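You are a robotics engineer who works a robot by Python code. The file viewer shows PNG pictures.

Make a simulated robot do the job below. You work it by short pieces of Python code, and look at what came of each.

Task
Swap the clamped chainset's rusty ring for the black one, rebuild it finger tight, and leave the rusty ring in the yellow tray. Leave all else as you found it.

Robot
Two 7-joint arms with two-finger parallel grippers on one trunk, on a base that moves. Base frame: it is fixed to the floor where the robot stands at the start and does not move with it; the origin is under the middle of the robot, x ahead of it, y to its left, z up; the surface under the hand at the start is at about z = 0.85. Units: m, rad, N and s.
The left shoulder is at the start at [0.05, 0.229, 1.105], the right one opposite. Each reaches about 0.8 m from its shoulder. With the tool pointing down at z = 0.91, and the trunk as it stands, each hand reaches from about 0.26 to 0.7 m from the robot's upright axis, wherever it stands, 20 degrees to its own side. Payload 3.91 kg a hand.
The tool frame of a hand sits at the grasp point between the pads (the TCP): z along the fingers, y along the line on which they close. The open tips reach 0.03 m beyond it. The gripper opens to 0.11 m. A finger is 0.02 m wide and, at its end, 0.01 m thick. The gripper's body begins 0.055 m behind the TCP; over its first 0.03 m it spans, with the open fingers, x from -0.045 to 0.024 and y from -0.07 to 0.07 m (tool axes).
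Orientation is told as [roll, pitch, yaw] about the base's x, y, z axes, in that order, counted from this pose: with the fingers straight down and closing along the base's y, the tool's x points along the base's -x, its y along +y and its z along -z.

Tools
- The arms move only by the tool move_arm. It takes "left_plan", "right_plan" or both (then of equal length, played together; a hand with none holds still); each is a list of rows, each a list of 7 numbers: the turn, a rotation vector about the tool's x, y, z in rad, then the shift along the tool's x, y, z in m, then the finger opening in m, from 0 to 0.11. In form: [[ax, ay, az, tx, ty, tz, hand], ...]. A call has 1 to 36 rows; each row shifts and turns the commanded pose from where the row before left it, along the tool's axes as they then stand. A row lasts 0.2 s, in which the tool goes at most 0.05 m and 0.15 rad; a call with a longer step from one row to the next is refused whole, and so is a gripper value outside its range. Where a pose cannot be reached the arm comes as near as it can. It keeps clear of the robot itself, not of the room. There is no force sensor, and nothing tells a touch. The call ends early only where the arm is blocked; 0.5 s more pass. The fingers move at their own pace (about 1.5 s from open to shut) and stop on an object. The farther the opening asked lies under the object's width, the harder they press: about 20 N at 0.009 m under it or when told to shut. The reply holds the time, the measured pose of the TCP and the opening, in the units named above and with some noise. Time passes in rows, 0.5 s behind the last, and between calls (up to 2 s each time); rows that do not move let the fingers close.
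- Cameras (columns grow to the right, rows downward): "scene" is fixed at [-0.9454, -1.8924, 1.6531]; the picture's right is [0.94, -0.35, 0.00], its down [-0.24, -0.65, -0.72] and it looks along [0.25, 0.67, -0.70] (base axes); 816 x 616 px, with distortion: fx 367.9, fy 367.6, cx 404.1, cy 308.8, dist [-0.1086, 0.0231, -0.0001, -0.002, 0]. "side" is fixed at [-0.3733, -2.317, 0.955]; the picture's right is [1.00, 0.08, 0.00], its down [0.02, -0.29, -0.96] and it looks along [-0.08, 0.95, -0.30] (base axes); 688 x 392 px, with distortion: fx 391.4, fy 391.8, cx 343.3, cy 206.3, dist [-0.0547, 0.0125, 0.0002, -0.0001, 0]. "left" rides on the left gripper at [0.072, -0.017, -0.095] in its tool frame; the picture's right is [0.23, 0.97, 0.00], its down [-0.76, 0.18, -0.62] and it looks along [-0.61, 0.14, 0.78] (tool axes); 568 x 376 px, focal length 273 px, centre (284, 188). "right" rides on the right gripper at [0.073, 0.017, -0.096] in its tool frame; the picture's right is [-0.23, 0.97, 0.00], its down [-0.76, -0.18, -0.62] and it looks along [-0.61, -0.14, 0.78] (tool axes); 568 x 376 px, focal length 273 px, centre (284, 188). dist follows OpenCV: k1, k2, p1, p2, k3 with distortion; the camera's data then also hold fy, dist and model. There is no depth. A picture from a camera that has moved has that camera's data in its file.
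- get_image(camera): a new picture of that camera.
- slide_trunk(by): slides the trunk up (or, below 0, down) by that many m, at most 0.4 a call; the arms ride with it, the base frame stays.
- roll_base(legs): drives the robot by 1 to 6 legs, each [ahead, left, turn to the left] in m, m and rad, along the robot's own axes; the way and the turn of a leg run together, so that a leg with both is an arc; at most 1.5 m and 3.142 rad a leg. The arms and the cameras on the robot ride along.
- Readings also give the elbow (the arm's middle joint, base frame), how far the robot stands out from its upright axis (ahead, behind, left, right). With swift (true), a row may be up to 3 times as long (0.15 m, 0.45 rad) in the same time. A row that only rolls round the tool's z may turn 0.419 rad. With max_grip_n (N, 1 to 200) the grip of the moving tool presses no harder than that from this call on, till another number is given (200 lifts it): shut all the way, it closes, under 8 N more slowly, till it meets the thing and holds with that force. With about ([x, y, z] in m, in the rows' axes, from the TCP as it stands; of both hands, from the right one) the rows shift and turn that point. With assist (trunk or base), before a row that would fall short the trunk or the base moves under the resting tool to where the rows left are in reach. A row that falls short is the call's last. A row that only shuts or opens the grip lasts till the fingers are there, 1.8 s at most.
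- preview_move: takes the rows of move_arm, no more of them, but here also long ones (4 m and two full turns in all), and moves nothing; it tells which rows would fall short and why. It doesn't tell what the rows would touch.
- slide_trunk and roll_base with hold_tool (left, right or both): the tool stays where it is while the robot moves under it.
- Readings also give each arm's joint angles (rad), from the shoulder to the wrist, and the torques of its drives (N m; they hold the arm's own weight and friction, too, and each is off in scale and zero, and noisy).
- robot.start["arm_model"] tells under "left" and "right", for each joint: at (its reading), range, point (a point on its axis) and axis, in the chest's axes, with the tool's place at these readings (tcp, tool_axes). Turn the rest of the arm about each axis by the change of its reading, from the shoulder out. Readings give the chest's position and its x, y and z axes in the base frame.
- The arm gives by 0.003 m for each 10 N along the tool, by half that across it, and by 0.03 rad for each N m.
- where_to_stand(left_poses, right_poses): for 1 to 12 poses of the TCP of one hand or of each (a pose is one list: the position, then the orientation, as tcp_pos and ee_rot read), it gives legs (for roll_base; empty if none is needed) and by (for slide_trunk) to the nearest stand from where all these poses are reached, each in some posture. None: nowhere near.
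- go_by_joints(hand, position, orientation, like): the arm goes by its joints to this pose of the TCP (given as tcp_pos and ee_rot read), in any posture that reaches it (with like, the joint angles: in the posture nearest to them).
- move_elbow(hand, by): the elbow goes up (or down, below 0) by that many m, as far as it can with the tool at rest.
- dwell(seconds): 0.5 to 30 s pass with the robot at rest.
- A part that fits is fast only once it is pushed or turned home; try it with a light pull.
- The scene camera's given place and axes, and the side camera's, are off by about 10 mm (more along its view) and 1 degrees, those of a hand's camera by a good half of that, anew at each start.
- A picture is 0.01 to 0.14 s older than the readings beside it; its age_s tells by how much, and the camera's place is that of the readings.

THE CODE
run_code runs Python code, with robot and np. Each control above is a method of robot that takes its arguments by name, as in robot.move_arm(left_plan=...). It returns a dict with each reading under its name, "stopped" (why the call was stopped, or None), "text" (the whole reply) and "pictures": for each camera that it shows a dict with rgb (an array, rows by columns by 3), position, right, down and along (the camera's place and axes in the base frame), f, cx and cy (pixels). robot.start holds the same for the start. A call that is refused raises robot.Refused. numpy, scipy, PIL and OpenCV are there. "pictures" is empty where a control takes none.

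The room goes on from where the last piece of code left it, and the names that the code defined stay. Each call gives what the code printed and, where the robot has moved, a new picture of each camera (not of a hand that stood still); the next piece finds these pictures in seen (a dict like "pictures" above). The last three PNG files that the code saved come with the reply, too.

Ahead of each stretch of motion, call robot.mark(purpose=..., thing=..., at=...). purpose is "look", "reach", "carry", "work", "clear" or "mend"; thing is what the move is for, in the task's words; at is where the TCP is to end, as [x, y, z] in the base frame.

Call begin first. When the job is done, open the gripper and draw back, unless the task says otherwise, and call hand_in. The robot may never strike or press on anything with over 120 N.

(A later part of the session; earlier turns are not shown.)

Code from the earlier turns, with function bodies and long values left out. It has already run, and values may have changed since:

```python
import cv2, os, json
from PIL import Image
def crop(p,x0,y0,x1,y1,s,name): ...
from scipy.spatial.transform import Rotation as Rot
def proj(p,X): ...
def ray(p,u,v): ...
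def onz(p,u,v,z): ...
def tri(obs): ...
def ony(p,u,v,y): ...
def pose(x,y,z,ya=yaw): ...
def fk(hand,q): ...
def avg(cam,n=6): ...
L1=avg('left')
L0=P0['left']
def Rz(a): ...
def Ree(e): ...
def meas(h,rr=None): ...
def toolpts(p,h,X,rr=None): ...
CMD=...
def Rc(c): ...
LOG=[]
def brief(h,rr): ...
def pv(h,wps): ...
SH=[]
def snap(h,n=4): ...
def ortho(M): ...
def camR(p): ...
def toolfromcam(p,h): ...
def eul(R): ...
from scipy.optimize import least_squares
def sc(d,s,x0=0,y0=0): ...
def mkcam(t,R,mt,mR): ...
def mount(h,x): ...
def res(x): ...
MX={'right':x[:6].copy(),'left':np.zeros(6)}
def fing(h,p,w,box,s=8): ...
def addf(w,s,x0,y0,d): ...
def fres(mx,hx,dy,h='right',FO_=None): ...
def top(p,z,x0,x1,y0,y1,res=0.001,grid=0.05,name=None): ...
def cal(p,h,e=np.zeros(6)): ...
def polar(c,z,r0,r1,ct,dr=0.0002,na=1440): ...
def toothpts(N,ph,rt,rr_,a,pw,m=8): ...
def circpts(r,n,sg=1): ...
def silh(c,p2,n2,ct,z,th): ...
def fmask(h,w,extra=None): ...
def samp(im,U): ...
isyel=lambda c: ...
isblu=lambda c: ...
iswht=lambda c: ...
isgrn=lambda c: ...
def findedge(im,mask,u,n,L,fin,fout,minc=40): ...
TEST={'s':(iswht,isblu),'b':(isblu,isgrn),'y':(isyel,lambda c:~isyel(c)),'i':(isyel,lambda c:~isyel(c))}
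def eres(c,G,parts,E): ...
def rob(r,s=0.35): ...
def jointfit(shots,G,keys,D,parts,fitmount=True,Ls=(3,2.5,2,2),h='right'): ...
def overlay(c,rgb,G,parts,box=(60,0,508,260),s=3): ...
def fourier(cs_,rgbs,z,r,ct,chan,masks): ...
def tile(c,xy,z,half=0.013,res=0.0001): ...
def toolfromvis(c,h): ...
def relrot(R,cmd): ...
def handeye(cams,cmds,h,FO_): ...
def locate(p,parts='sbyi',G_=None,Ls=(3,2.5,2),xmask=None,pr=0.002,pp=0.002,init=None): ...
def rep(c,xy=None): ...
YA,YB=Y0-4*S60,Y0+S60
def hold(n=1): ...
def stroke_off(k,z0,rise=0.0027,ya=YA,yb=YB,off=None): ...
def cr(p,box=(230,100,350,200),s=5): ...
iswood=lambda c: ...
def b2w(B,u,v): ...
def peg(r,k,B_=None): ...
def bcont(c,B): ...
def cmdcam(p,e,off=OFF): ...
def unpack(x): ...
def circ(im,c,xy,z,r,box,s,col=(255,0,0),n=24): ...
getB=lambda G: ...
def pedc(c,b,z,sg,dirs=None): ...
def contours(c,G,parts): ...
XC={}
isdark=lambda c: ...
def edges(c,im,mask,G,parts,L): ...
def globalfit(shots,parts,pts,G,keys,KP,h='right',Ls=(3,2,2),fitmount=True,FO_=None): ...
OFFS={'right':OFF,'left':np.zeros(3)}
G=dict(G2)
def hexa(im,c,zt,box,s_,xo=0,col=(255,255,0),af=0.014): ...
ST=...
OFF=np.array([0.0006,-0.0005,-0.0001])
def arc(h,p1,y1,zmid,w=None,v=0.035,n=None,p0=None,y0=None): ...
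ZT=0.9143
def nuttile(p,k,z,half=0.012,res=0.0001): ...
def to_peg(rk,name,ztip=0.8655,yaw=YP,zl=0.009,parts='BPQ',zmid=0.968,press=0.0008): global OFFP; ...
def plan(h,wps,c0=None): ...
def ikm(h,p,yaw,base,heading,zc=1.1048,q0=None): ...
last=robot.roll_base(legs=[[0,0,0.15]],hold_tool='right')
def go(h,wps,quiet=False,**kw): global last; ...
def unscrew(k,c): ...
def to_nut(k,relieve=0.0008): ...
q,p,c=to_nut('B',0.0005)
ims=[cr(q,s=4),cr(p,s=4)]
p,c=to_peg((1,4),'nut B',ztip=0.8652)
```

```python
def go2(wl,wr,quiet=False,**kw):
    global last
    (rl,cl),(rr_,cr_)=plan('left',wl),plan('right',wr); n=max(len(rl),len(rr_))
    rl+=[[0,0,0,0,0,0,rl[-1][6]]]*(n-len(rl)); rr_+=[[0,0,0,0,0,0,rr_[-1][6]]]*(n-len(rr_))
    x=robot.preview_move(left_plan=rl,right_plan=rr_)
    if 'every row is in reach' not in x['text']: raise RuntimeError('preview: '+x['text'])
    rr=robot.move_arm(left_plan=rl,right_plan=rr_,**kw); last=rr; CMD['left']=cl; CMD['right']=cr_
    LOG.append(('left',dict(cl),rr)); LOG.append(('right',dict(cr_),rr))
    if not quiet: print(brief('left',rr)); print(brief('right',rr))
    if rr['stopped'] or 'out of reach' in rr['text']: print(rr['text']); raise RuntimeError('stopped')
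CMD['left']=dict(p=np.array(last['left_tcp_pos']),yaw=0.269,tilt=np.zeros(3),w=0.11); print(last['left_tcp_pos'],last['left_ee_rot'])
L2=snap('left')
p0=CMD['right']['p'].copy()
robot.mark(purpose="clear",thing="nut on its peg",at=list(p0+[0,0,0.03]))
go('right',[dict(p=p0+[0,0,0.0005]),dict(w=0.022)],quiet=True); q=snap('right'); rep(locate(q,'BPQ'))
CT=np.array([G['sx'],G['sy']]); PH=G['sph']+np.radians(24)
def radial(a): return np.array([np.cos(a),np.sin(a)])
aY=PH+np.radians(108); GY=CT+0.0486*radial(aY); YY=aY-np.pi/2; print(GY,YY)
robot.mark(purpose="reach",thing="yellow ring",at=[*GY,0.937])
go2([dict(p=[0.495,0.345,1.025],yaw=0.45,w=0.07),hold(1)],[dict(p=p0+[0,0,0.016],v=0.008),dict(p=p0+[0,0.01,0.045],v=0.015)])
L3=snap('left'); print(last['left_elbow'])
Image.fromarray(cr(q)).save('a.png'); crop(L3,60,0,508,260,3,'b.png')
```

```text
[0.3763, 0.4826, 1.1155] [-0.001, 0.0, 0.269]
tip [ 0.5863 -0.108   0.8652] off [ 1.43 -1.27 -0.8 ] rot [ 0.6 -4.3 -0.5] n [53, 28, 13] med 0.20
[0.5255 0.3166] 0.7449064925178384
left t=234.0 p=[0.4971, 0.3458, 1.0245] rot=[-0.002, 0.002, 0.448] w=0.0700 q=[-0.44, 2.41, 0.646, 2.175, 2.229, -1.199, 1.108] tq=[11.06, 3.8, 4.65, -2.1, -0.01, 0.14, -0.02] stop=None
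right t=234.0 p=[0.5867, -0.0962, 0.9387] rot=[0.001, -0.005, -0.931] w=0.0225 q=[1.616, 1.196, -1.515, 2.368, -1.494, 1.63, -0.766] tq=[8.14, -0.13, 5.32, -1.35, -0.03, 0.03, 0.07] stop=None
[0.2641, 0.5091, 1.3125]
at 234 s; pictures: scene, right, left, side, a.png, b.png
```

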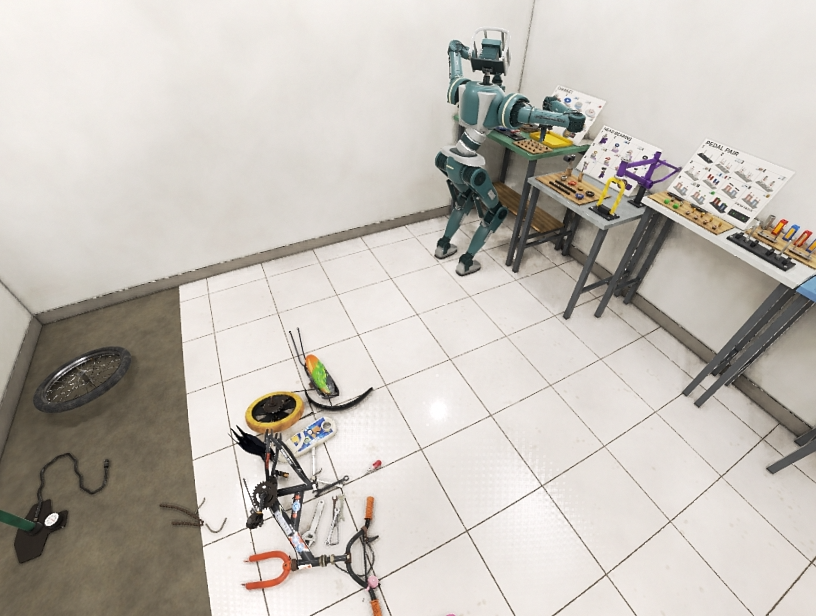

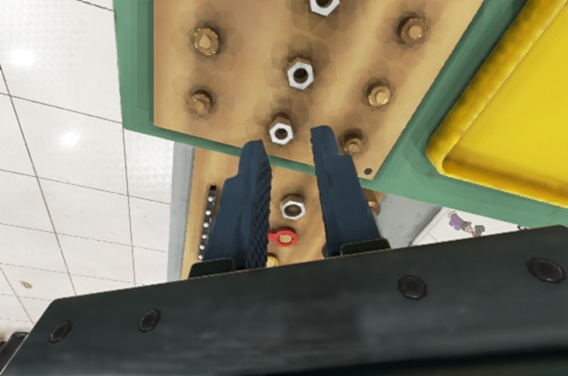

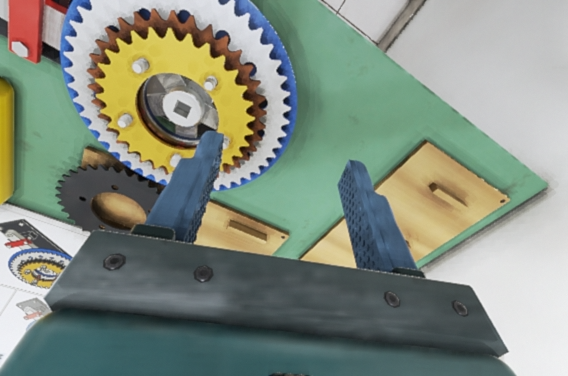

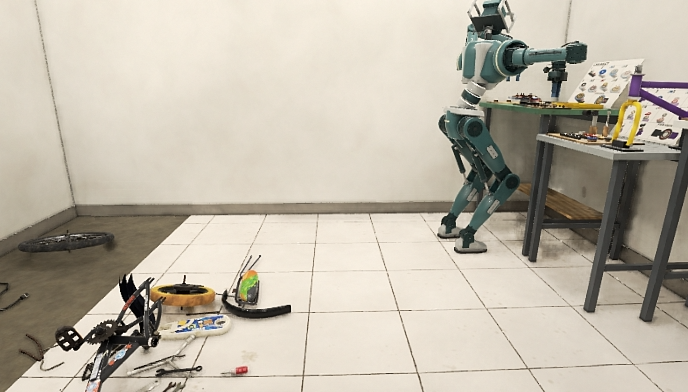

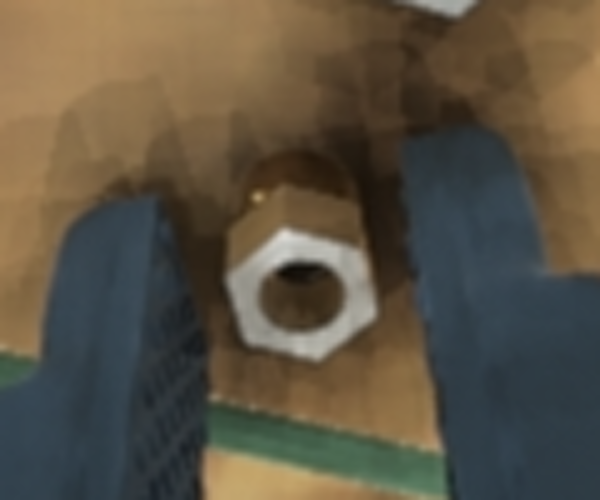

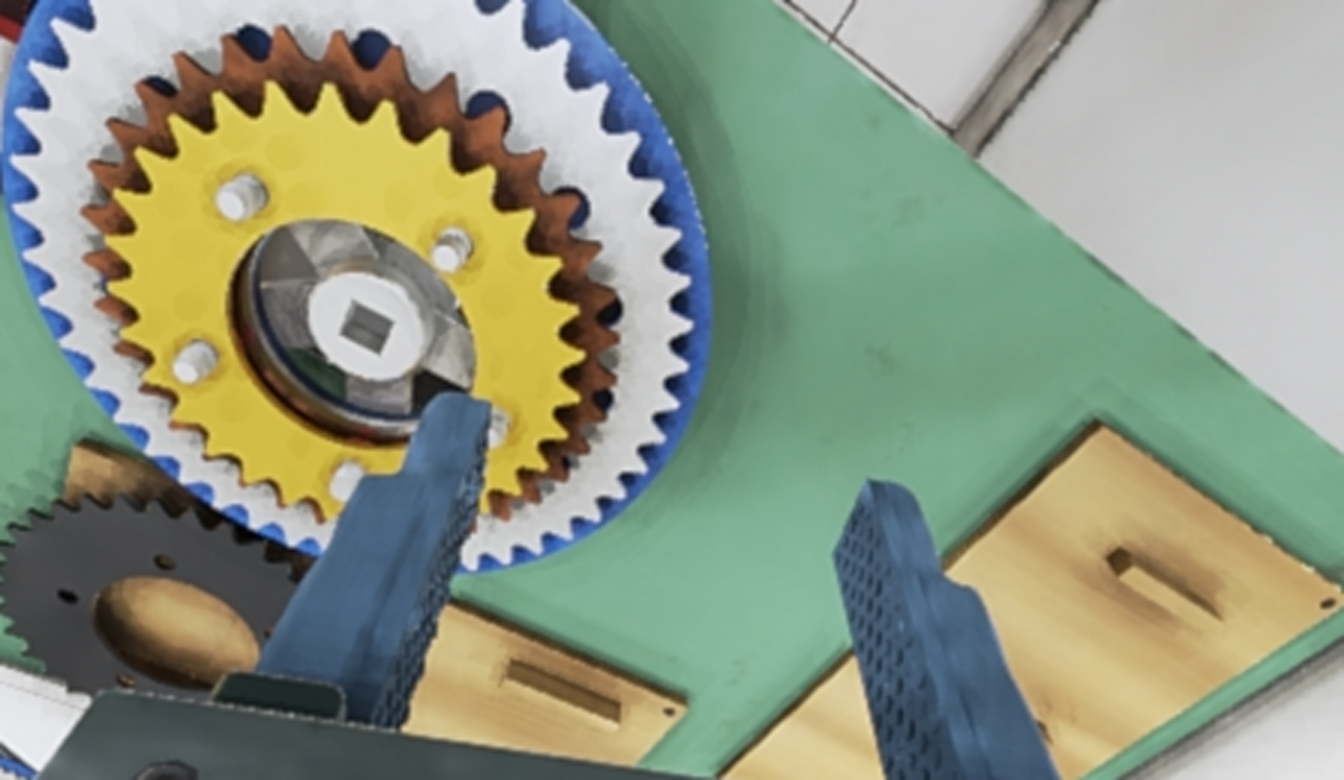

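```python
L1['h']='left'; L1['rr']={'left_grip_width':0.11}; L0['rr']={'left_grip_width':0.11}; L0['h']='left'; L0['sig']=0.001;L1['sig']=0.001
hub=np.r_[CT,0.8995]
def f(x):
    o=[x[:3]/0.006,x[3:]/0.01]
    for p,d in[(L3,[(hub,(60+366/3,326/3)),(np.r_[ST['A'],0.9225],(60+235/3,203/3)),(np.r_[ST['B'],0.9225],(60+448/3,256/3)),(np.r_[ST['E'],0.9225],(60+189/3,368/3))]),(L1,[(hub,(602/5,10+527/5))]),(L0,[(hub,(60+405/3,130+302/3))])]:
        c=mkcam(*toolfromcam(p,'left'),*mount('left',x)); o+=[(proj(c,X)-u)/0.7 for X,u in d]
    o.append(fres(x,0.0094,0.0008,'left',[(1,-1,0.07,60+490/3,402/3),(1,1,0.07,60+867/3,480/3),(-1,1,0.07,60+834/3,553/3)])/0.7)
    return np.concatenate(o)
s=least_squares(f,np.zeros(6),x_scale=1e-3); print(s.x*1000,s.fun.round(1)); MX['left']=s.x.copy()
def fing(h,p,w,box,s=8):
    c=mkcam(np.zeros(3),np.eye(3),*mount(h,MX[h])); im=cr(p,box,s)
    for sg in(-1,1):
        for X in[(0.0094,sg*(w/2+0.0008),0.03),(-0.0094,sg*(w/2+0.0008),0.03)]:
            u=(proj(c,X)-box[:2])*s; cv2.circle(im,tuple(u.round().astype(int)),2,(255,0,0),-1)
    return im
Image.fromarray(np.vstack([fing('left',L3,0.07,(160,110,410,200),6),fing('left',L1,0.1101,(160,110,410,200),6)])).save('a.png')
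```

```text
[12.7427 -2.4429 -8.3018  1.8042 -0.4798  5.2379] [ 2.1 -0.4 -1.4  0.2 -0.   0.5  1.7 -0.5 -0.7 -1.5  1.1 -1.9 -0.5  0.7 -0.4  2.   0.1  0.1  0.6  1.1 -0.7 -0.3 -0.9  0.7]
at 234 s; pictures: a.png
```

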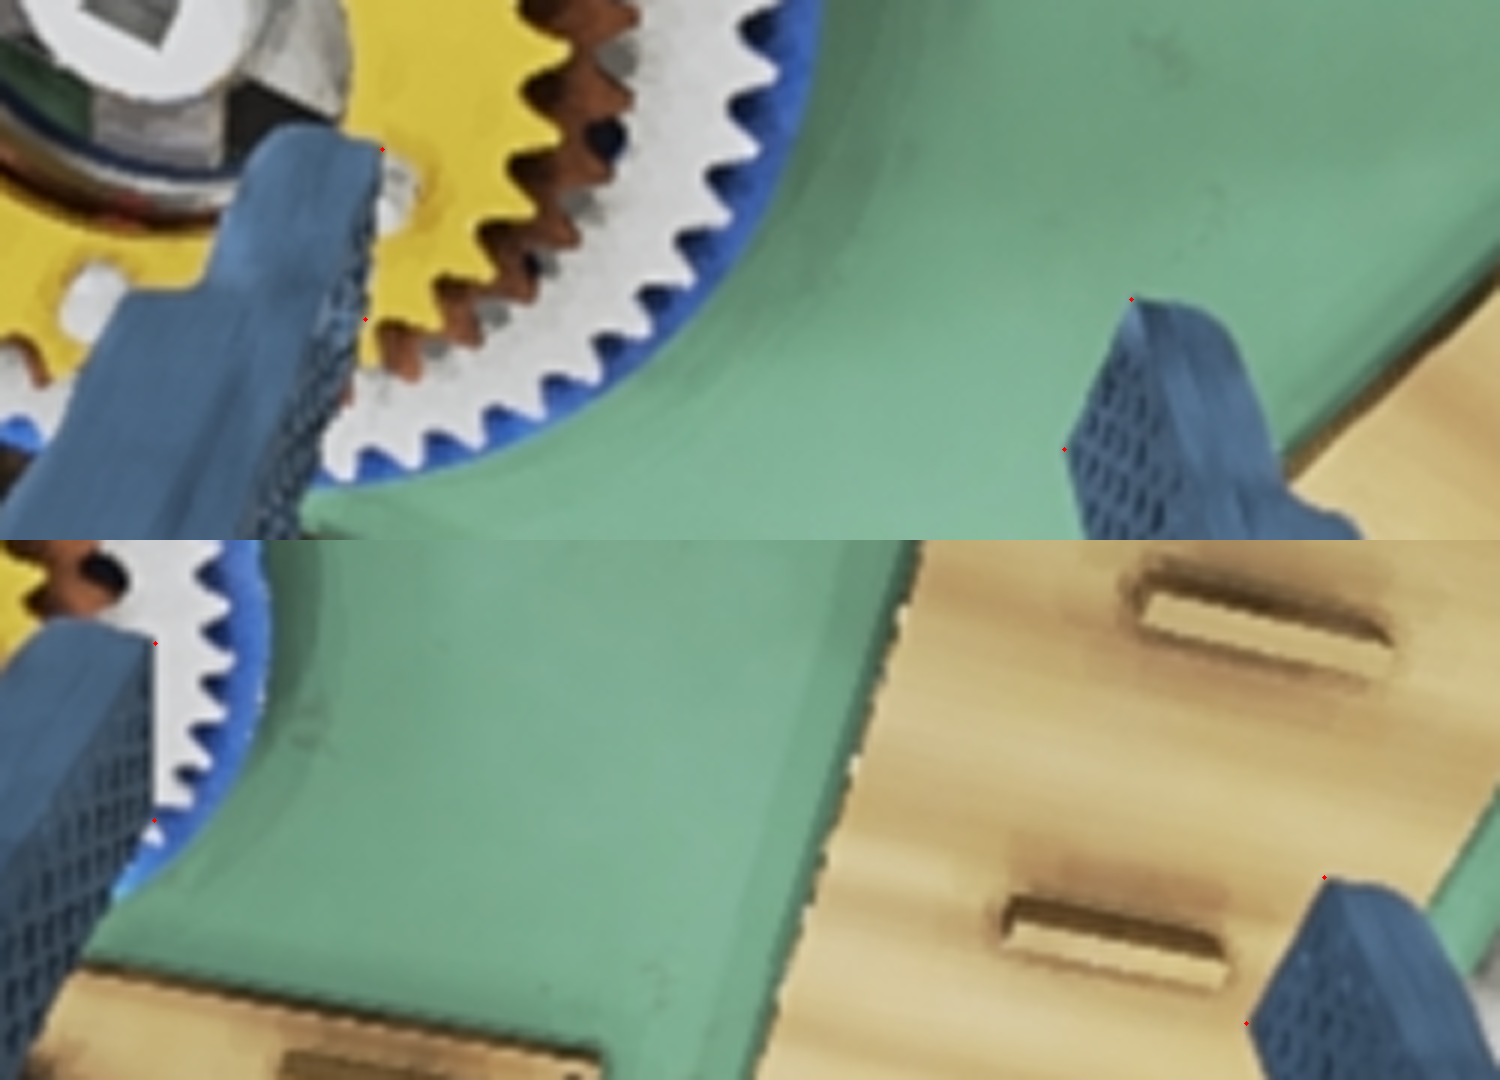

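```python
FOL=[]
for w,oy,d in[(0.07,0,{(1,-1):(382,148),(1,1):(1132,298),(-1,1):(1065,450)}),(0.1101,540,{(1,-1):(155,642),(1,1):(1326,878),(-1,1):(1249,1022)})]:
    for (sx,sy),(u,v) in d.items(): FOL.append((sx,sy,w,160+u/6,110+(v-oy)/6))
go('left',[dict(p=[*(GY-[0.0015,0.0005]),0.962],yaw=YY,w=0.042,v=0.025),hold(1)]); print(last['left_elbow'])
L4=snap('left')
OFFS['left']=np.array([0.0012,0.0005,0])
shots=[L0,L1,L2,L3,L4]
g,m,K,cs=globalfit(shots,['sbB','sb','sb','sb','sb'],[{}]*5,G,['yx'],{},h='left',Ls=(3.5,3,2.5,2),FO_=FOL)
MX['left']=m.copy()
for p in(L3,L4): rep(locate(p,'sb'),GY)
Image.fromarray(overlay(L4['c'],L4['rgb'],G,'sbyi',box=(0,0,448,260))).save('a.png')
```

```text
left t=235.5 p=[0.5245, 0.3179, 0.9621] rot=[-0.002, 0.001, 0.74] w=0.0418 q=[-0.764, 2.452, 0.812, 2.15, 2.012, -1.129, 1.6] tq=[12.54, 3.31, 5.15, -1.5, 0.14, 0.03, 0.08] stop=None
[0.3303, 0.5116, 1.2718]
[[112, 45, 27], [273, 85], [206, 58], [276, 72], [227, 53]] [0.17, 0.14, 0.15, 0.11, 0.1]
{'yx': (0.5584, 4.0)}
mount [13.4688 -1.84   -8.3192  7.2237 -4.2242  2.7179] [0.2307 0.2502 0.2624 0.912  0.9681 1.3082]
{}
[[-1.0438  0.1416 -0.3595 -0.203   1.0182  0.1235]
 [-0.2694  0.3351  0.3569  0.4217 -1.1039  1.7999]
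 [-0.8085 -0.0522 -0.2395 -0.0515  0.7529  0.4238]
 [-0.9537  0.0667 -0.09    0.0996  0.2622  0.086 ]
 [-0.7452  0.51   -0.1449 -0.0621 -0.4969  1.4022]]
tip [0.4961 0.3457 0.995 ] off [1.08 0.72 0.02] rot [-1.   0.7 -1.2] n [277, 72] med 0.11 err [-29.35  29.09]
tip [0.5244 0.3181 0.9319] off [ 0.43  2.03 -0.09] rot [-1.3 -2.3  0.9] n [228, 52] med 0.10 err [-1.08  1.52]
at 235 s; pictures: scene, left, side, a.png
```

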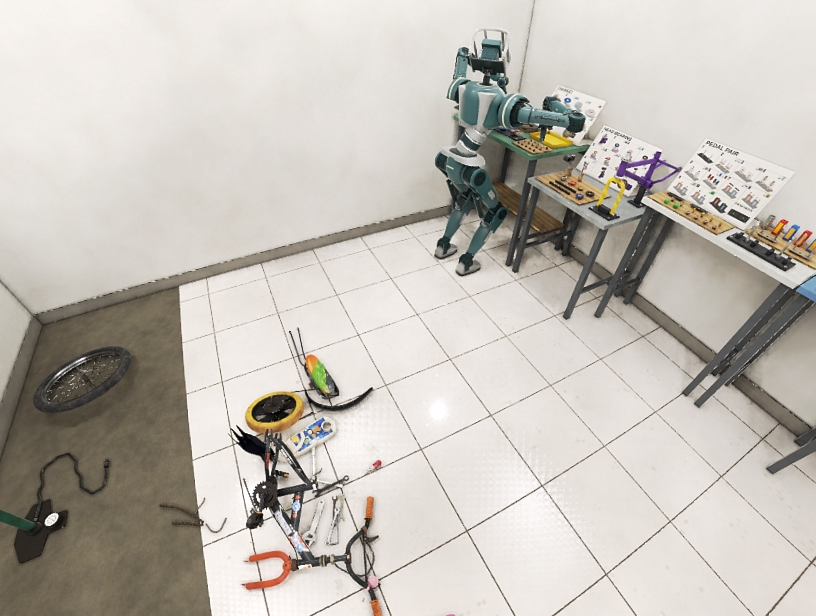

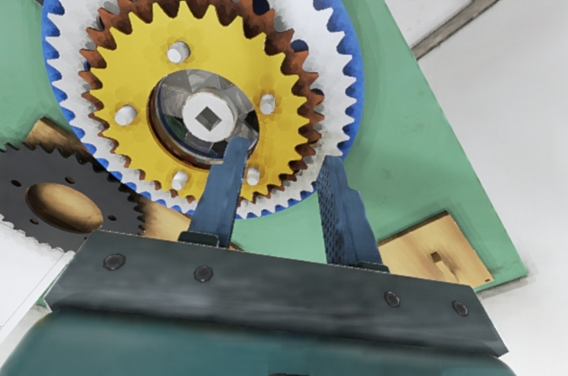

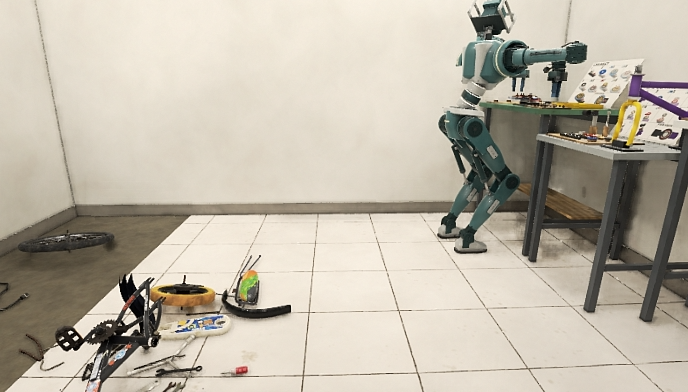

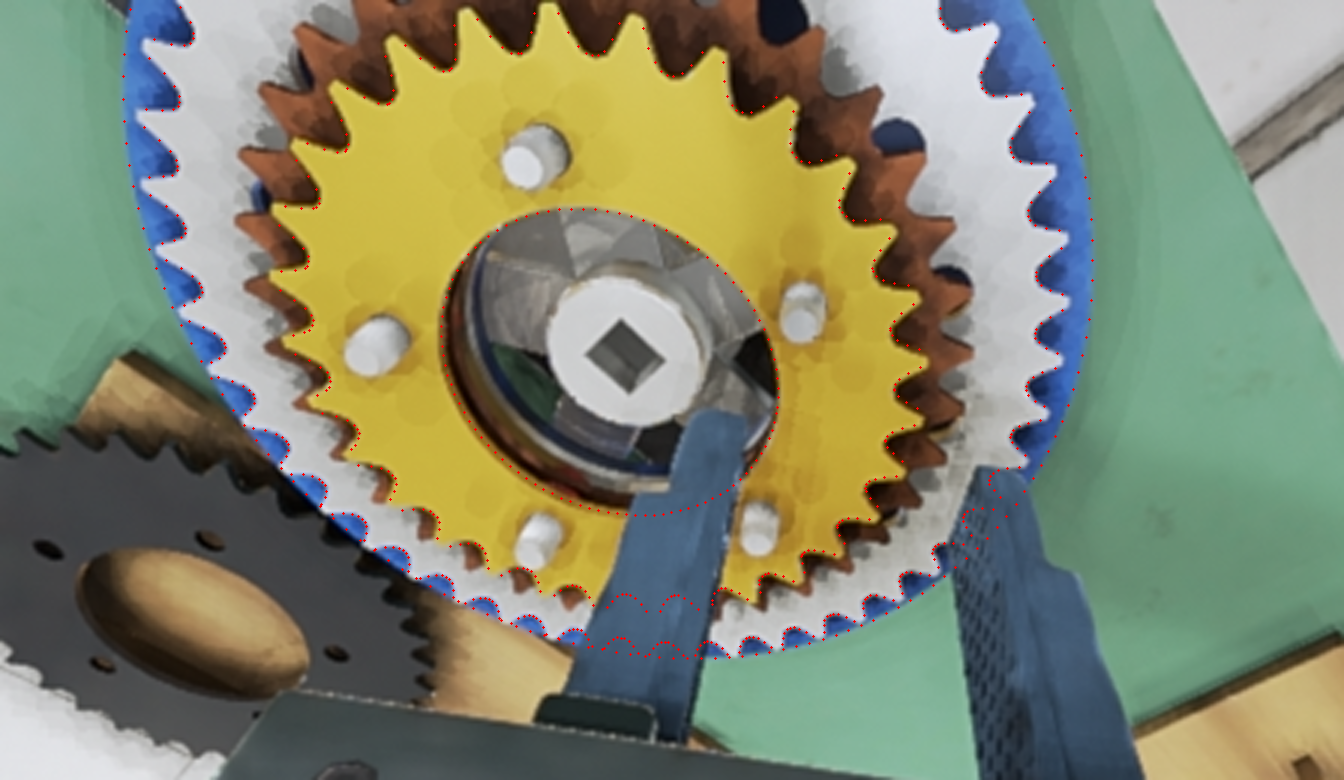

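```python
isrust=lambda c:(c[...,0]>1.3*c[...,1])&(c[...,0]>60)
isgrey=lambda c:(c.max(-1)-c.min(-1)<30)&(c.min(-1)>100)
XC['r']=lambda c,G:silh(c,*toothpts(35,G['rph'],G['rrt'],G['rrr'],G['ya'],G['yp']),[G['rx'],G['ry']],G['rz'],G['rth'])
TEST['r']=(isrust,isgrey)
G.update(rx=G['sx'],ry=G['sy'],rz=0.9051,rph=np.radians(4.1),rrt=0.0754,rrr=0.0675,rth=0.002)
def fitobj(ps,G,keys,parts,Ls=(3,2,2),masks=None,prior=3):
    G=dict(G); scl=np.array([10 if k.endswith('ph') or k.endswith('tx') or k.endswith('ty') else 1 for k in keys])*1e-3
    g0=np.array([G[k] for k in keys])/scl; x=g0.copy()
    ims=[p['rgb'].astype(np.float32) for p in ps]; ms=masks or [fmask(p['h'],p['rr'][p['h']+'_grip_width']) for p in ps]
    for L in Ls:
        E=[edges(p['c'],im,m,G,parts,L) for p,im,m in zip(ps,ims,ms)]
        def f(x):
            g=dict(G); g.update(zip(keys,x*scl)); return np.concatenate([rob(eres(p['c'],g,parts,e)) for p,e in zip(ps,E)]+[(x-g0)/prior])
        s=least_squares(f,x,max_nfev=12); x=s.x; G.update(zip(keys,x*scl))
    print([[int(ok.sum()) for _,ok in e] for e in E],[float(np.median(np.abs(eres(p['c'],G,parts,e))).round(2)) for p,e in zip(ps,E)],{k:round(float(G[k]),5) for k in keys})
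    return G
for p in SH[:4]: locate(p)
G=fitobj(SH[:5]+[L3,L4],G,['rx','ry','rz','rph','rrt','rrr','rth'],'r')
Gy=fitobj([L3,L4],G,['yx','yy','yz','yph'],'yi')
```

```text
[[94], [102], [112], [125], [63], [120], [91]] [0.2, 0.17, 0.15, 0.17, 0.18, 0.14, 0.15] {'rx': 0.55846, 'ry': 0.28091, 'rz': 0.90487, 'rph': 0.07152, 'rrt': 0.07413, 'rrr': 0.06719, 'rth': 0.0033}
[[218, 72], [230, 77]] [0.14, 0.21] {'yx': 0.55845, 'yy': 0.28086, 'yz': 0.9127, 'yph': 0.10485}
at 235 s; pictures: none, as the robot has not moved
```

```python
OL=L4['c']['off']*[1,1,0]*0.8+[0,0,0.0002]
YYg=YY-0.008; GYg=CT+0.0486*radial(aY-0.008)
go('left',[dict(p=np.r_[GYg,0.952]-OL,yaw=YYg,v=0.01),dict(p=np.r_[GYg,0.937]-OL,v=0.005),hold(1)])
L5=snap('left'); c=locate(L5,'sb'); rep(c,GYg)
e=c['tip']-np.r_[GYg,0.907]; assert np.abs(e).max()<0.002
go('left',([dict(p=CMD['left']['p']-0.7*e),hold(1)] if np.abs(e).max()>0.0006 else [])+[dict(w=0.02),hold(1)])
L6=snap('left'); c=locate(L6,'sb'); rep(c,GYg); Gy=fitobj([L6],Gy,['yx','yy','yz','yph'],'yi')
Image.fromarray(overlay(c,L6['rgb'],Gy,'sbyi',box=(0,0,448,260))).save('a.png')
```

```text
left t=236.9 p=[0.5254, 0.3148, 0.9369] rot=[-0.001, -0.001, 0.737] w=0.0418 q=[-0.815, 2.478, 0.78, 2.159, 1.953, -1.063, 1.627] tq=[13.38, 2.55, 5.27, -1.14, 0.04, 0.04, 0.05] stop=None
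tip [0.5249 0.3157 0.9065] off [-0.54  0.39 -0.26] rot [-1.1 -1.1 -0.2] n [209, 49] med 0.11 err [-0.89 -1.22]
left t=237.9 p=[0.5262, 0.3154, 0.9371] rot=[-0.005, 0.0, 0.737] w=0.0310 q=[-0.815, 2.475, 0.778, 2.159, 1.951, -1.063, 1.625] tq=[12.95, 2.02, 4.69, -0.8, 0.01, -0.37, 0.02] stop=None
tip [0.5255 0.3163 0.9066] off [-0.48  0.21 -0.47] rot [-2.6 -2.6  1.4] n [207, 48] med 0.09 err [-0.22 -0.59]
[[220, 53]] [0.25] {'yx': 0.55827, 'yy': 0.28133, 'yz': 0.91261, 'yph': 0.11433}
at 238 s; pictures: scene, left, side, a.png
```

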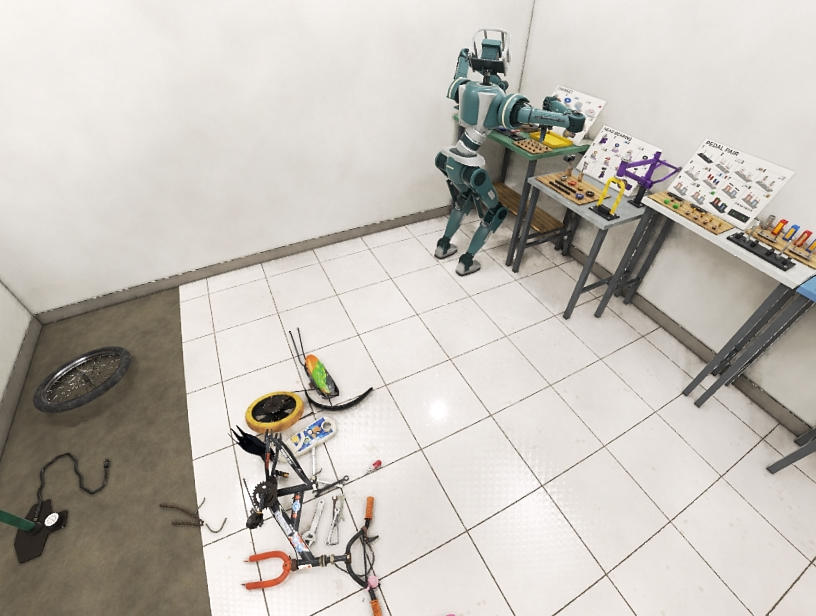

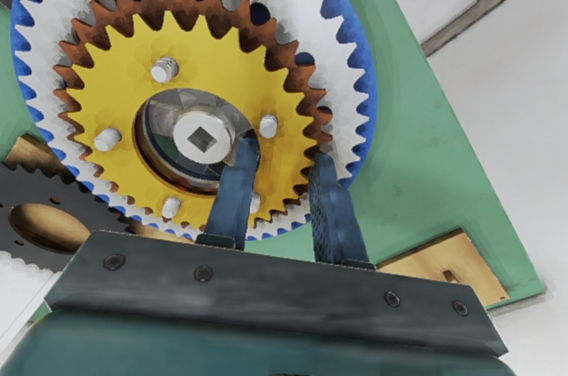

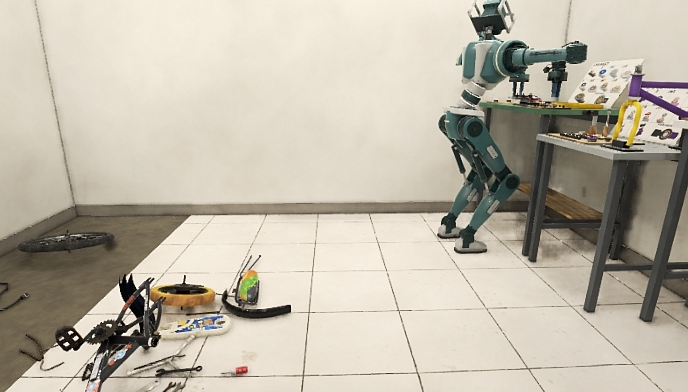

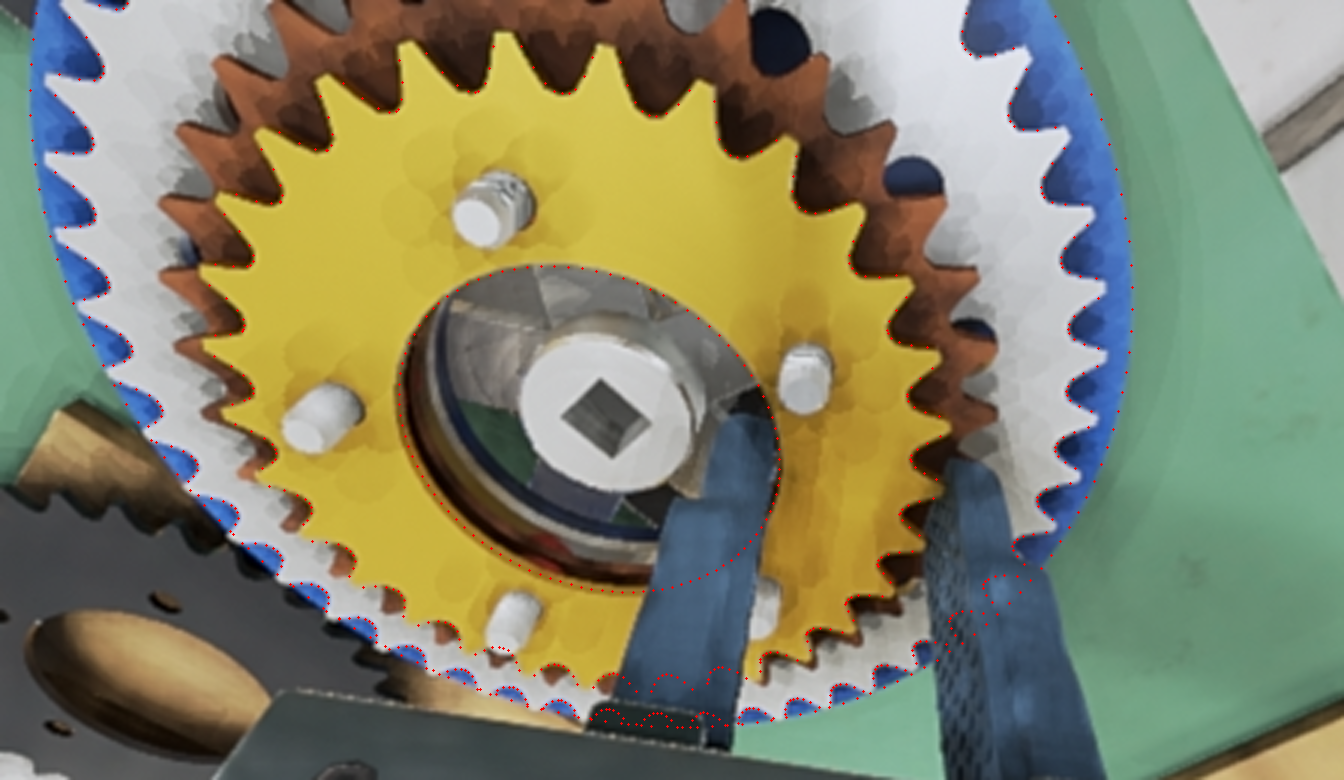

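```python
def tocam(c,t,R):
    return dict(position=R.T@(c['position']-t),right=R.T@c['right'],down=R.T@c['down'],along=R.T@c['along'],f=273.,cx=284.,cy=188.)
RY=dict(N=30,ph=np.pi/30,rt=G['yrt'],rr=G['yrr'],ri=G['yri'],th=0.0011,thi=0.003,fin=isyel,fout=lambda c:~isyel(c),holes=False)
def ringcont(c,t,R,sp):
    cc=tocam(c,t,R); o=[silh(cc,*toothpts(sp['N'],sp['ph'],sp['rt'],sp['rr'],0.06,2.22),np.zeros(2),0,sp['th']),silh(cc,*circpts(sp['ri'],100,-1),np.zeros(2),0,sp['thi'])]
    return np.vstack([a for a,_ in o]),np.vstack([b for _,b in o])
def fitring(ps,t,R,sp,Ls=(4,3,2,2),free=(1,1,1,1,1,1),inhand=False,minc=25,show=True):
    """ring pose (origin: centre of top face, x toward a hole); world, or tool frame if inhand"""
    cs_=[mkcam(np.zeros(3),np.eye(3),*mount(p['h'],MX[p['h']])) if inhand else p['c'] for p in ps]
    ims=[p['rgb'].astype(np.float32) for p in ps]; ms=[fmask(p['h'],p['rr'][p['h']+'_grip_width']) for p in ps]
    sg=np.array([3,3,3,3,3,3.])*np.where(np.array(free)>0,1,1e-4); x=np.zeros(6)
    pose=lambda x:(t+x[:3]*1e-3,Rot.from_rotvec(x[3:]*1e-2).as_matrix()@R)
    for L in Ls:
        E=[findedge(im,m,*ringcont(c,*pose(x),sp),L,sp['fin'],sp['fout'],minc) for c,im,m in zip(cs_,ims,ms)]
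        def rs(x):
            o=[]
            for c,(e,ok) in zip(cs_,E):
                u,n=ringcont(c,*pose(x),sp); o.append(np.einsum('ij,ij->i',e-u,n)[ok])
            return np.concatenate(o)
        x=least_squares(lambda x:np.r_[rob(rs(x),0.35 if L<=2 else 0.8),x/sg],x,max_nfev=15).x
    t2,R2=pose(x)
    if show: print('ring',t2,'n',[int(ok.sum()) for _,ok in E],'med %.2f'%np.median(np.abs(rs(x))),'moved',(x*[1,1,1,10,10,10]).round(2))
    return t2,R2
def ringover(p,t,R,sp,inhand=False,box=(0,0,448,260),s=3):
    c=mkcam(np.zeros(3),np.eye(3),*mount(p['h'],MX[p['h']])) if inhand else p['c']; im=cr(p,box,s)
    for q in (ringcont(c,t,R,sp)[0]-box[:2])*s-0.5: cv2.circle(im,tuple(q.round().astype(int)),1,(255,0,0),-1)
    return im
def rerr(t,R): 
    a=np.arctan2(R[1,0],R[0,0]); a=(a-PH+np.pi/5)%(2*np.pi/5)-np.pi/5
    return 'centre err %s z %.4f yaw err %.1f mrad tilt %s'%(((t[:2]-CT)*1000).round(2),t[2],a*1000,(np.cross([0,0,1],R[:,2])[:2]*1000).round(1))
for p in (SH[1],SH[3],L4,L6):
    t,R=fitring([p],np.r_[CT,G['yz']],Rz(PH),RY); print(rerr(t,R))
c=L6['c']; IY=(c['R'].T@(t-c['t']),c['R'].T@R); IY0=IY; print(IY[0])
robot.mark(purpose="carry",thing="yellow ring off the studs",at=[0.52,0.50,0.96])
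p0=CMD['left']['p'].copy()
go('left',[dict(p=p0+[0,0,0.006],v=0.0015),hold(1)])
p=snap('left'); c=locate(p,'sb'); rep(c,GYg); IY=fitring([p],*IY,RY,inhand=True); print(rerr(c['t']+c['R']@IY[0],c['R']@IY[1]))
Image.fromarray(ringover(p,*IY,RY,True)).save('a.png')
```

```text
ring [0.5584 0.2809 0.9128] n [254] med 0.13 moved [ 0.03 -0.    0.28 -0.74  0.93 -0.11]
centre err [ 0.03 -0.  ] z 0.9128 yaw err -0.1 mrad tilt [-0.7  0.9]
ring [0.5584 0.2808 0.9127] n [245] med 0.15 moved [-0.01 -0.06  0.15 -5.63 -0.64  0.3 ]
centre err [-0.01 -0.06] z 0.9127 yaw err 0.3 mrad tilt [-5.6 -0.6]
ring [0.5584 0.2809 0.9128] n [305] med 0.18 moved [  0.02  -0.03   0.21  -1.77   4.6  -11.93]
centre err [ 0.02 -0.03] z 0.9128 yaw err -11.9 mrad tilt [-1.7  4.6]
ring [0.5583 0.2813 0.9127] n [279] med 0.18 moved [-0.15  0.44  0.12 -1.32  5.57 -2.14]
centre err [-0.15  0.44] z 0.9127 yaw err -2.1 mrad tilt [-1.3  5.6]
[-0.0007 -0.0479  0.0241]
left t=239.0 p=[0.5269, 0.3166, 0.9425] rot=[-0.002, -0.001, 0.735] w=0.0310 q=[-0.805, 2.477, 0.787, 2.152, 1.97, -1.077, 1.616] tq=[13.53, 2.13, 5.51, -1.7, 0.12, -0.05, -0.04] stop=None
tip [0.5261 0.3161 0.9123] off [ 0.14 -0.   -0.8 ] rot [-1.  -1.3  0.7] n [212, 50] med 0.11 err [ 0.4 -0.8]
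ring [-0.0006 -0.0479  0.0242] n [289] med 0.23 moved [0.07 0.02 0.02 0.56 1.36 0.19]
centre err [0.39 0.16] z 0.9182 yaw err -3.1 mrad tilt [-1.1  7.4]
at 239 s; pictures: scene, left, side, a.png
```

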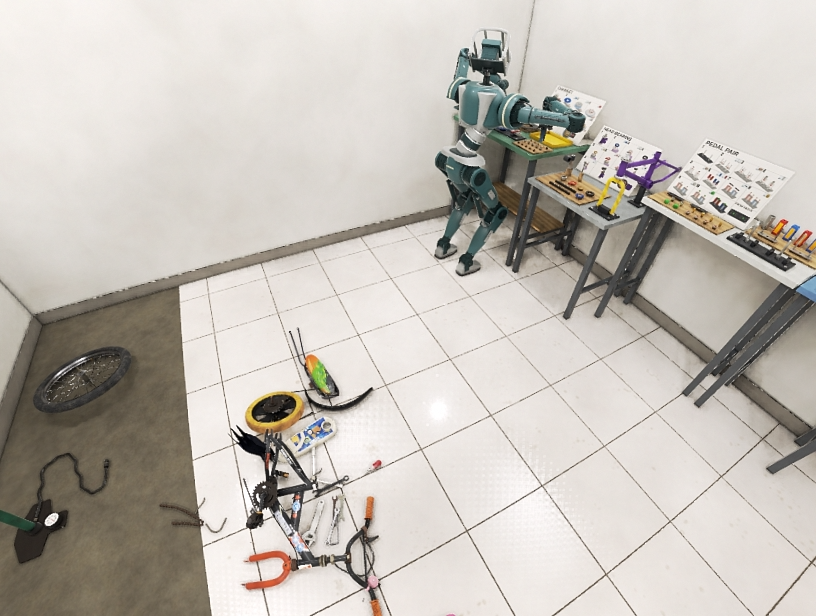

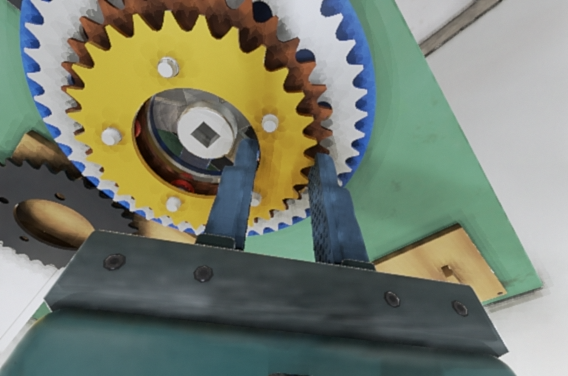

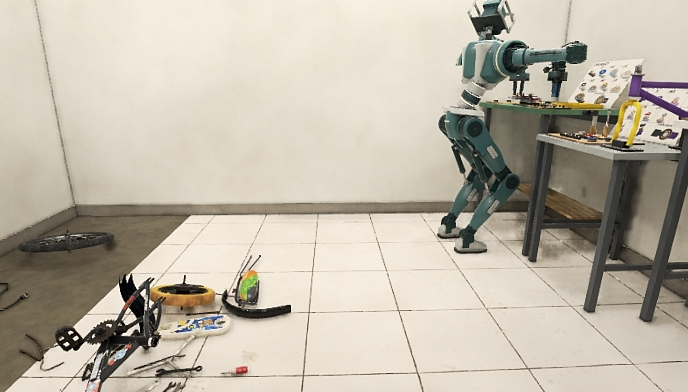

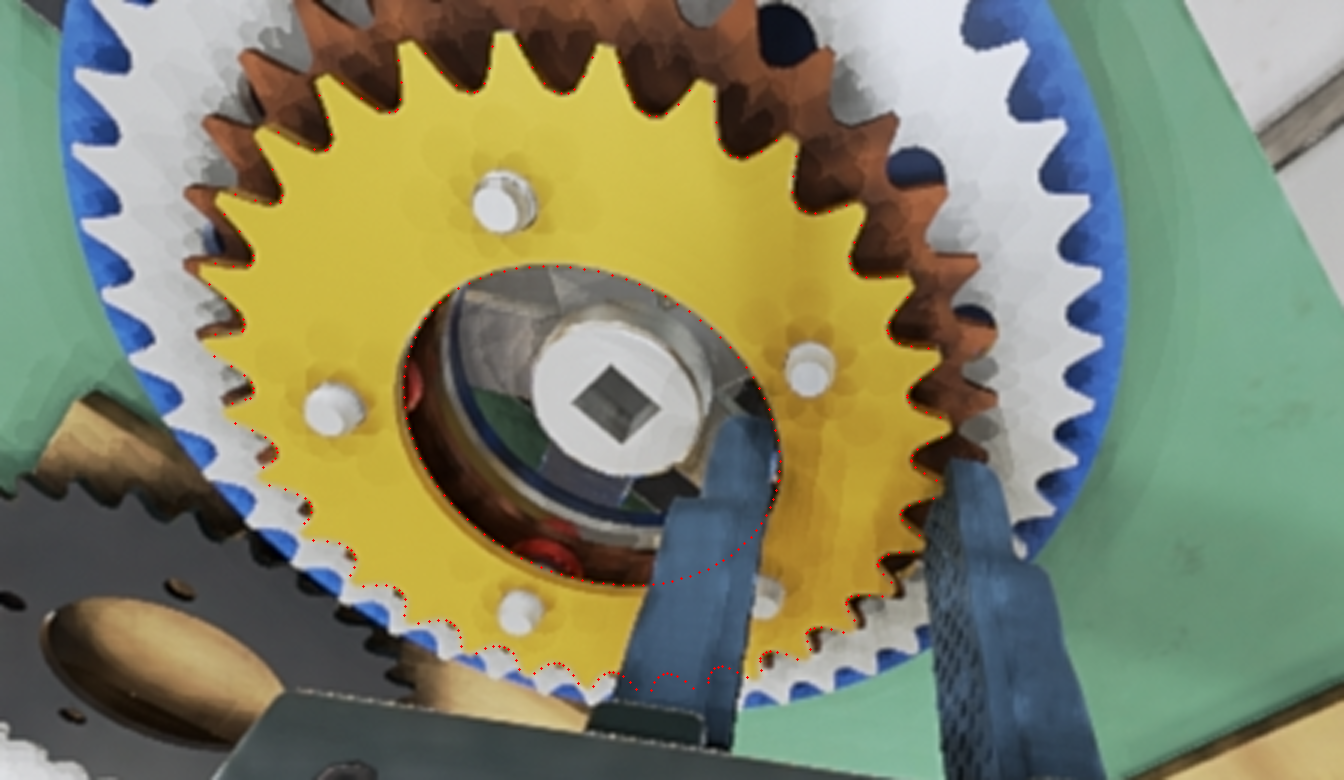

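```python
go('left',[dict(p=p0+[0,0,0.014],v=0.003),dict(p=p0+[0,0,0.024],v=0.006),hold(1)])
p=snap('left'); c=locate(p,'sb'); rep(c,GYg); IY=fitring([p],*IY,RY,inhand=True); print(rerr(c['t']+c['R']@IY[0],c['R']@IY[1])); LUP=p
Image.fromarray(ringover(p,*IY,RY,True)).save('a.png')
assert (c['t']+c['R']@IY[0])[2]>0.933
go('left',arc('left',[0.535,0.545,0.955],YYg,0.966,v=0.04)+[hold(1)]); print(last['left_elbow'],last['stands out'])
p=snap('left'); IY=fitring([p],*IY,RY,inhand=True)
```

```text
left t=240.6 p=[0.5259, 0.3152, 0.9622] rot=[-0.002, -0.001, 0.735] w=0.0310 q=[-0.777, 2.457, 0.826, 2.145, 2.009, -1.134, 1.6] tq=[12.32, 2.3, 5.63, -1.63, -0.03, 0.08, 0.07] stop=None
tip [0.5257 0.3155 0.932 ] off [-0.29 -0.61  0.95] rot [-0.3 -0.3  0.2] n [125, 46] med 0.08 err [-0.03 -1.4 ]
ring [-0.0005 -0.0478  0.0243] n [283] med 0.22 moved [ 0.12  0.04  0.1   6.05 -5.8   0.3 ]
centre err [-0.17 -0.51] z 0.9378 yaw err -3.8 mrad tilt [-0.9  0.1]
left t=242.9 p=[0.5352, 0.5445, 0.9543] rot=[-0.002, -0.001, 0.735] w=0.0310 q=[-0.737, 2.047, 0.614, 1.751, 1.89, -1.34, 0.911] tq=[13.11, 8.81, 6.8, -1.08, 0.04, 0.01, 0.09] stop=None
[0.2428, 0.5758, 1.2047] [0.485, 0.295, 0.57, 0.569]
ring [-0.0008 -0.048   0.0247] n [256] med 0.32 moved [-0.31 -0.18  0.45 -1.85  1.8   0.01]
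at 243 s; pictures: scene, left, side, a.png
```

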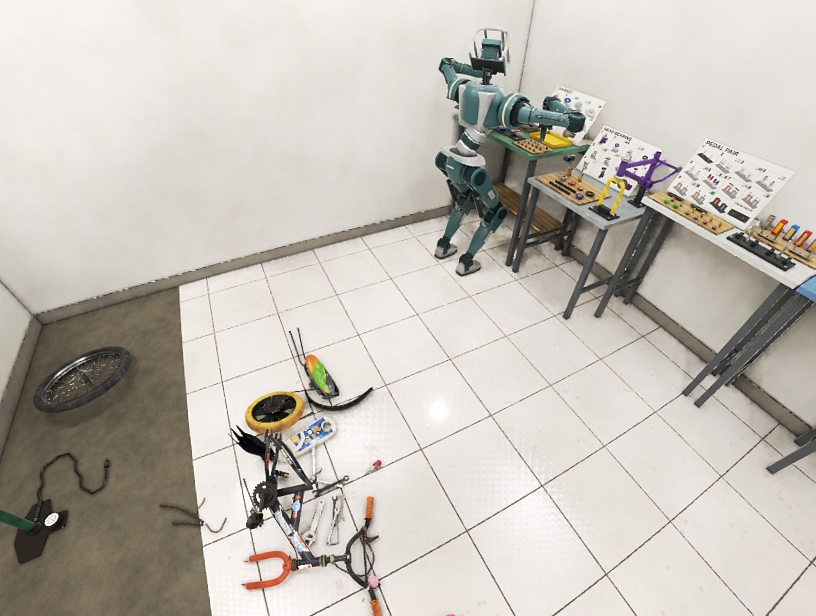

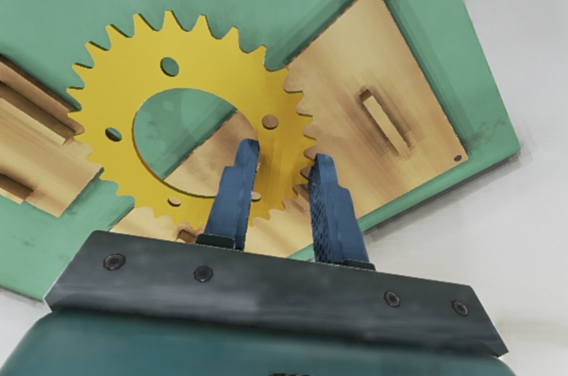

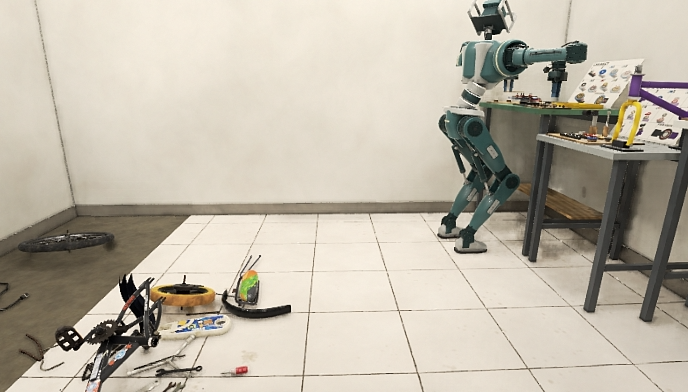

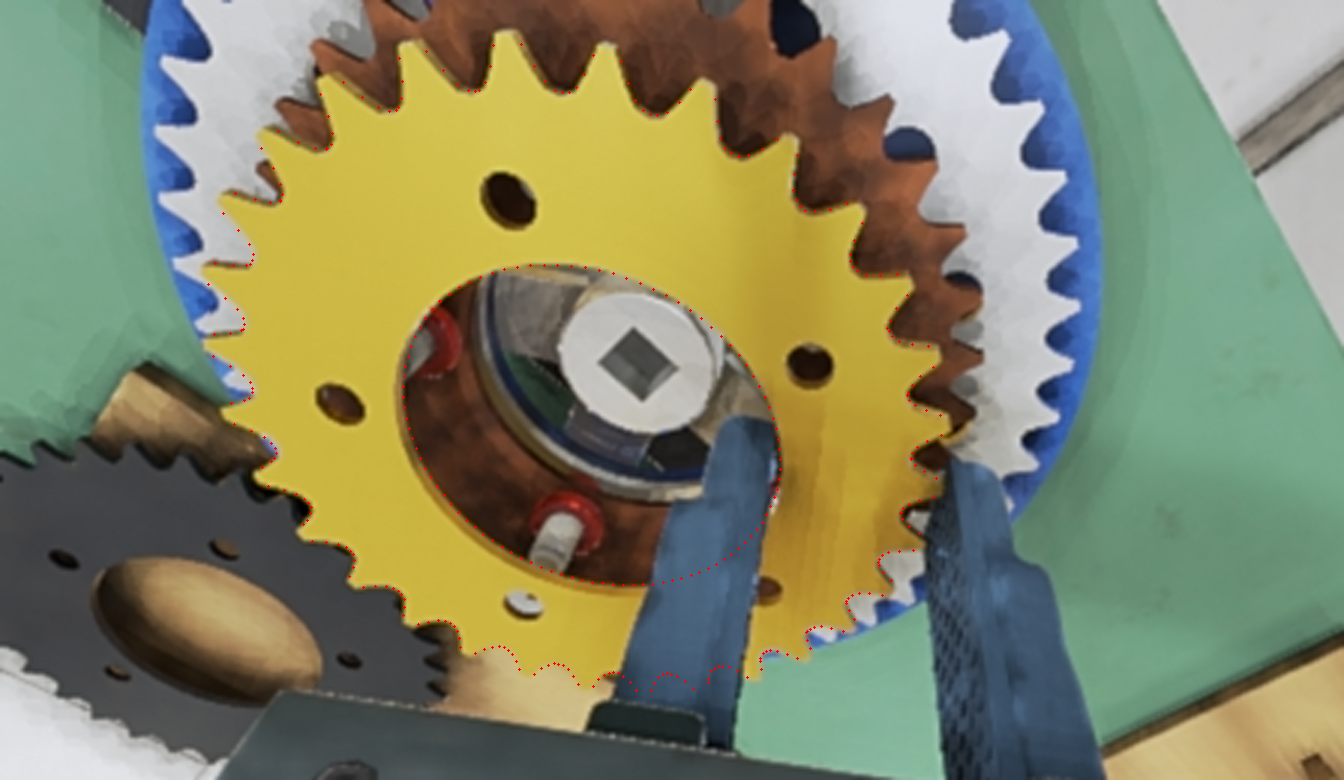

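```python
LW=snap('left',6)
YS=-0.45
robot.mark(purpose="reach",thing="spacer on the rusty ring",at=[*ST['A'],0.936])
OFF[:]=[-0.0002,0.0,0.0002]
go('right',arc('right',np.r_[ST['A'],0.96]-OFF,YS,0.97,w=0.024)+[hold(1)])
p=snap('right'); c=locate(p,'sb'); rep(c,ST['A'])
box=np.array((170,0,470,190)); im=cr(p,box,5)
for k in 'ABCDE':
    circ(im,c,ST[k],0.9095,0.007,box,5,(255,255,0)); circ(im,c,ST[k],0.905,0.007,box,5,(0,255,255)); circ(im,c,ST[k],0.9225,0.003,box,5,(0,0,255),n=12)
Image.fromarray(im).save('a.png')
```

```text
right t=246.3 p=[0.5367, 0.2435, 0.9605] rot=[0.003, -0.003, -0.451] w=0.0243 q=[1.67, -0.026, -1.513, 1.604, -1.475, 1.621, -0.789] tq=[13.22, 0.57, 5.87, -1.24, -0.09, -0.13, 0.08] stop=None
tip [0.5367 0.2444 0.9306] off [-0.71  1.37  0.83] rot [ 3.  -4.3 -1.2] n [197, 42] med 0.10 err [-0.47  1.38]
at 246 s; pictures: scene, right, side, a.png
```

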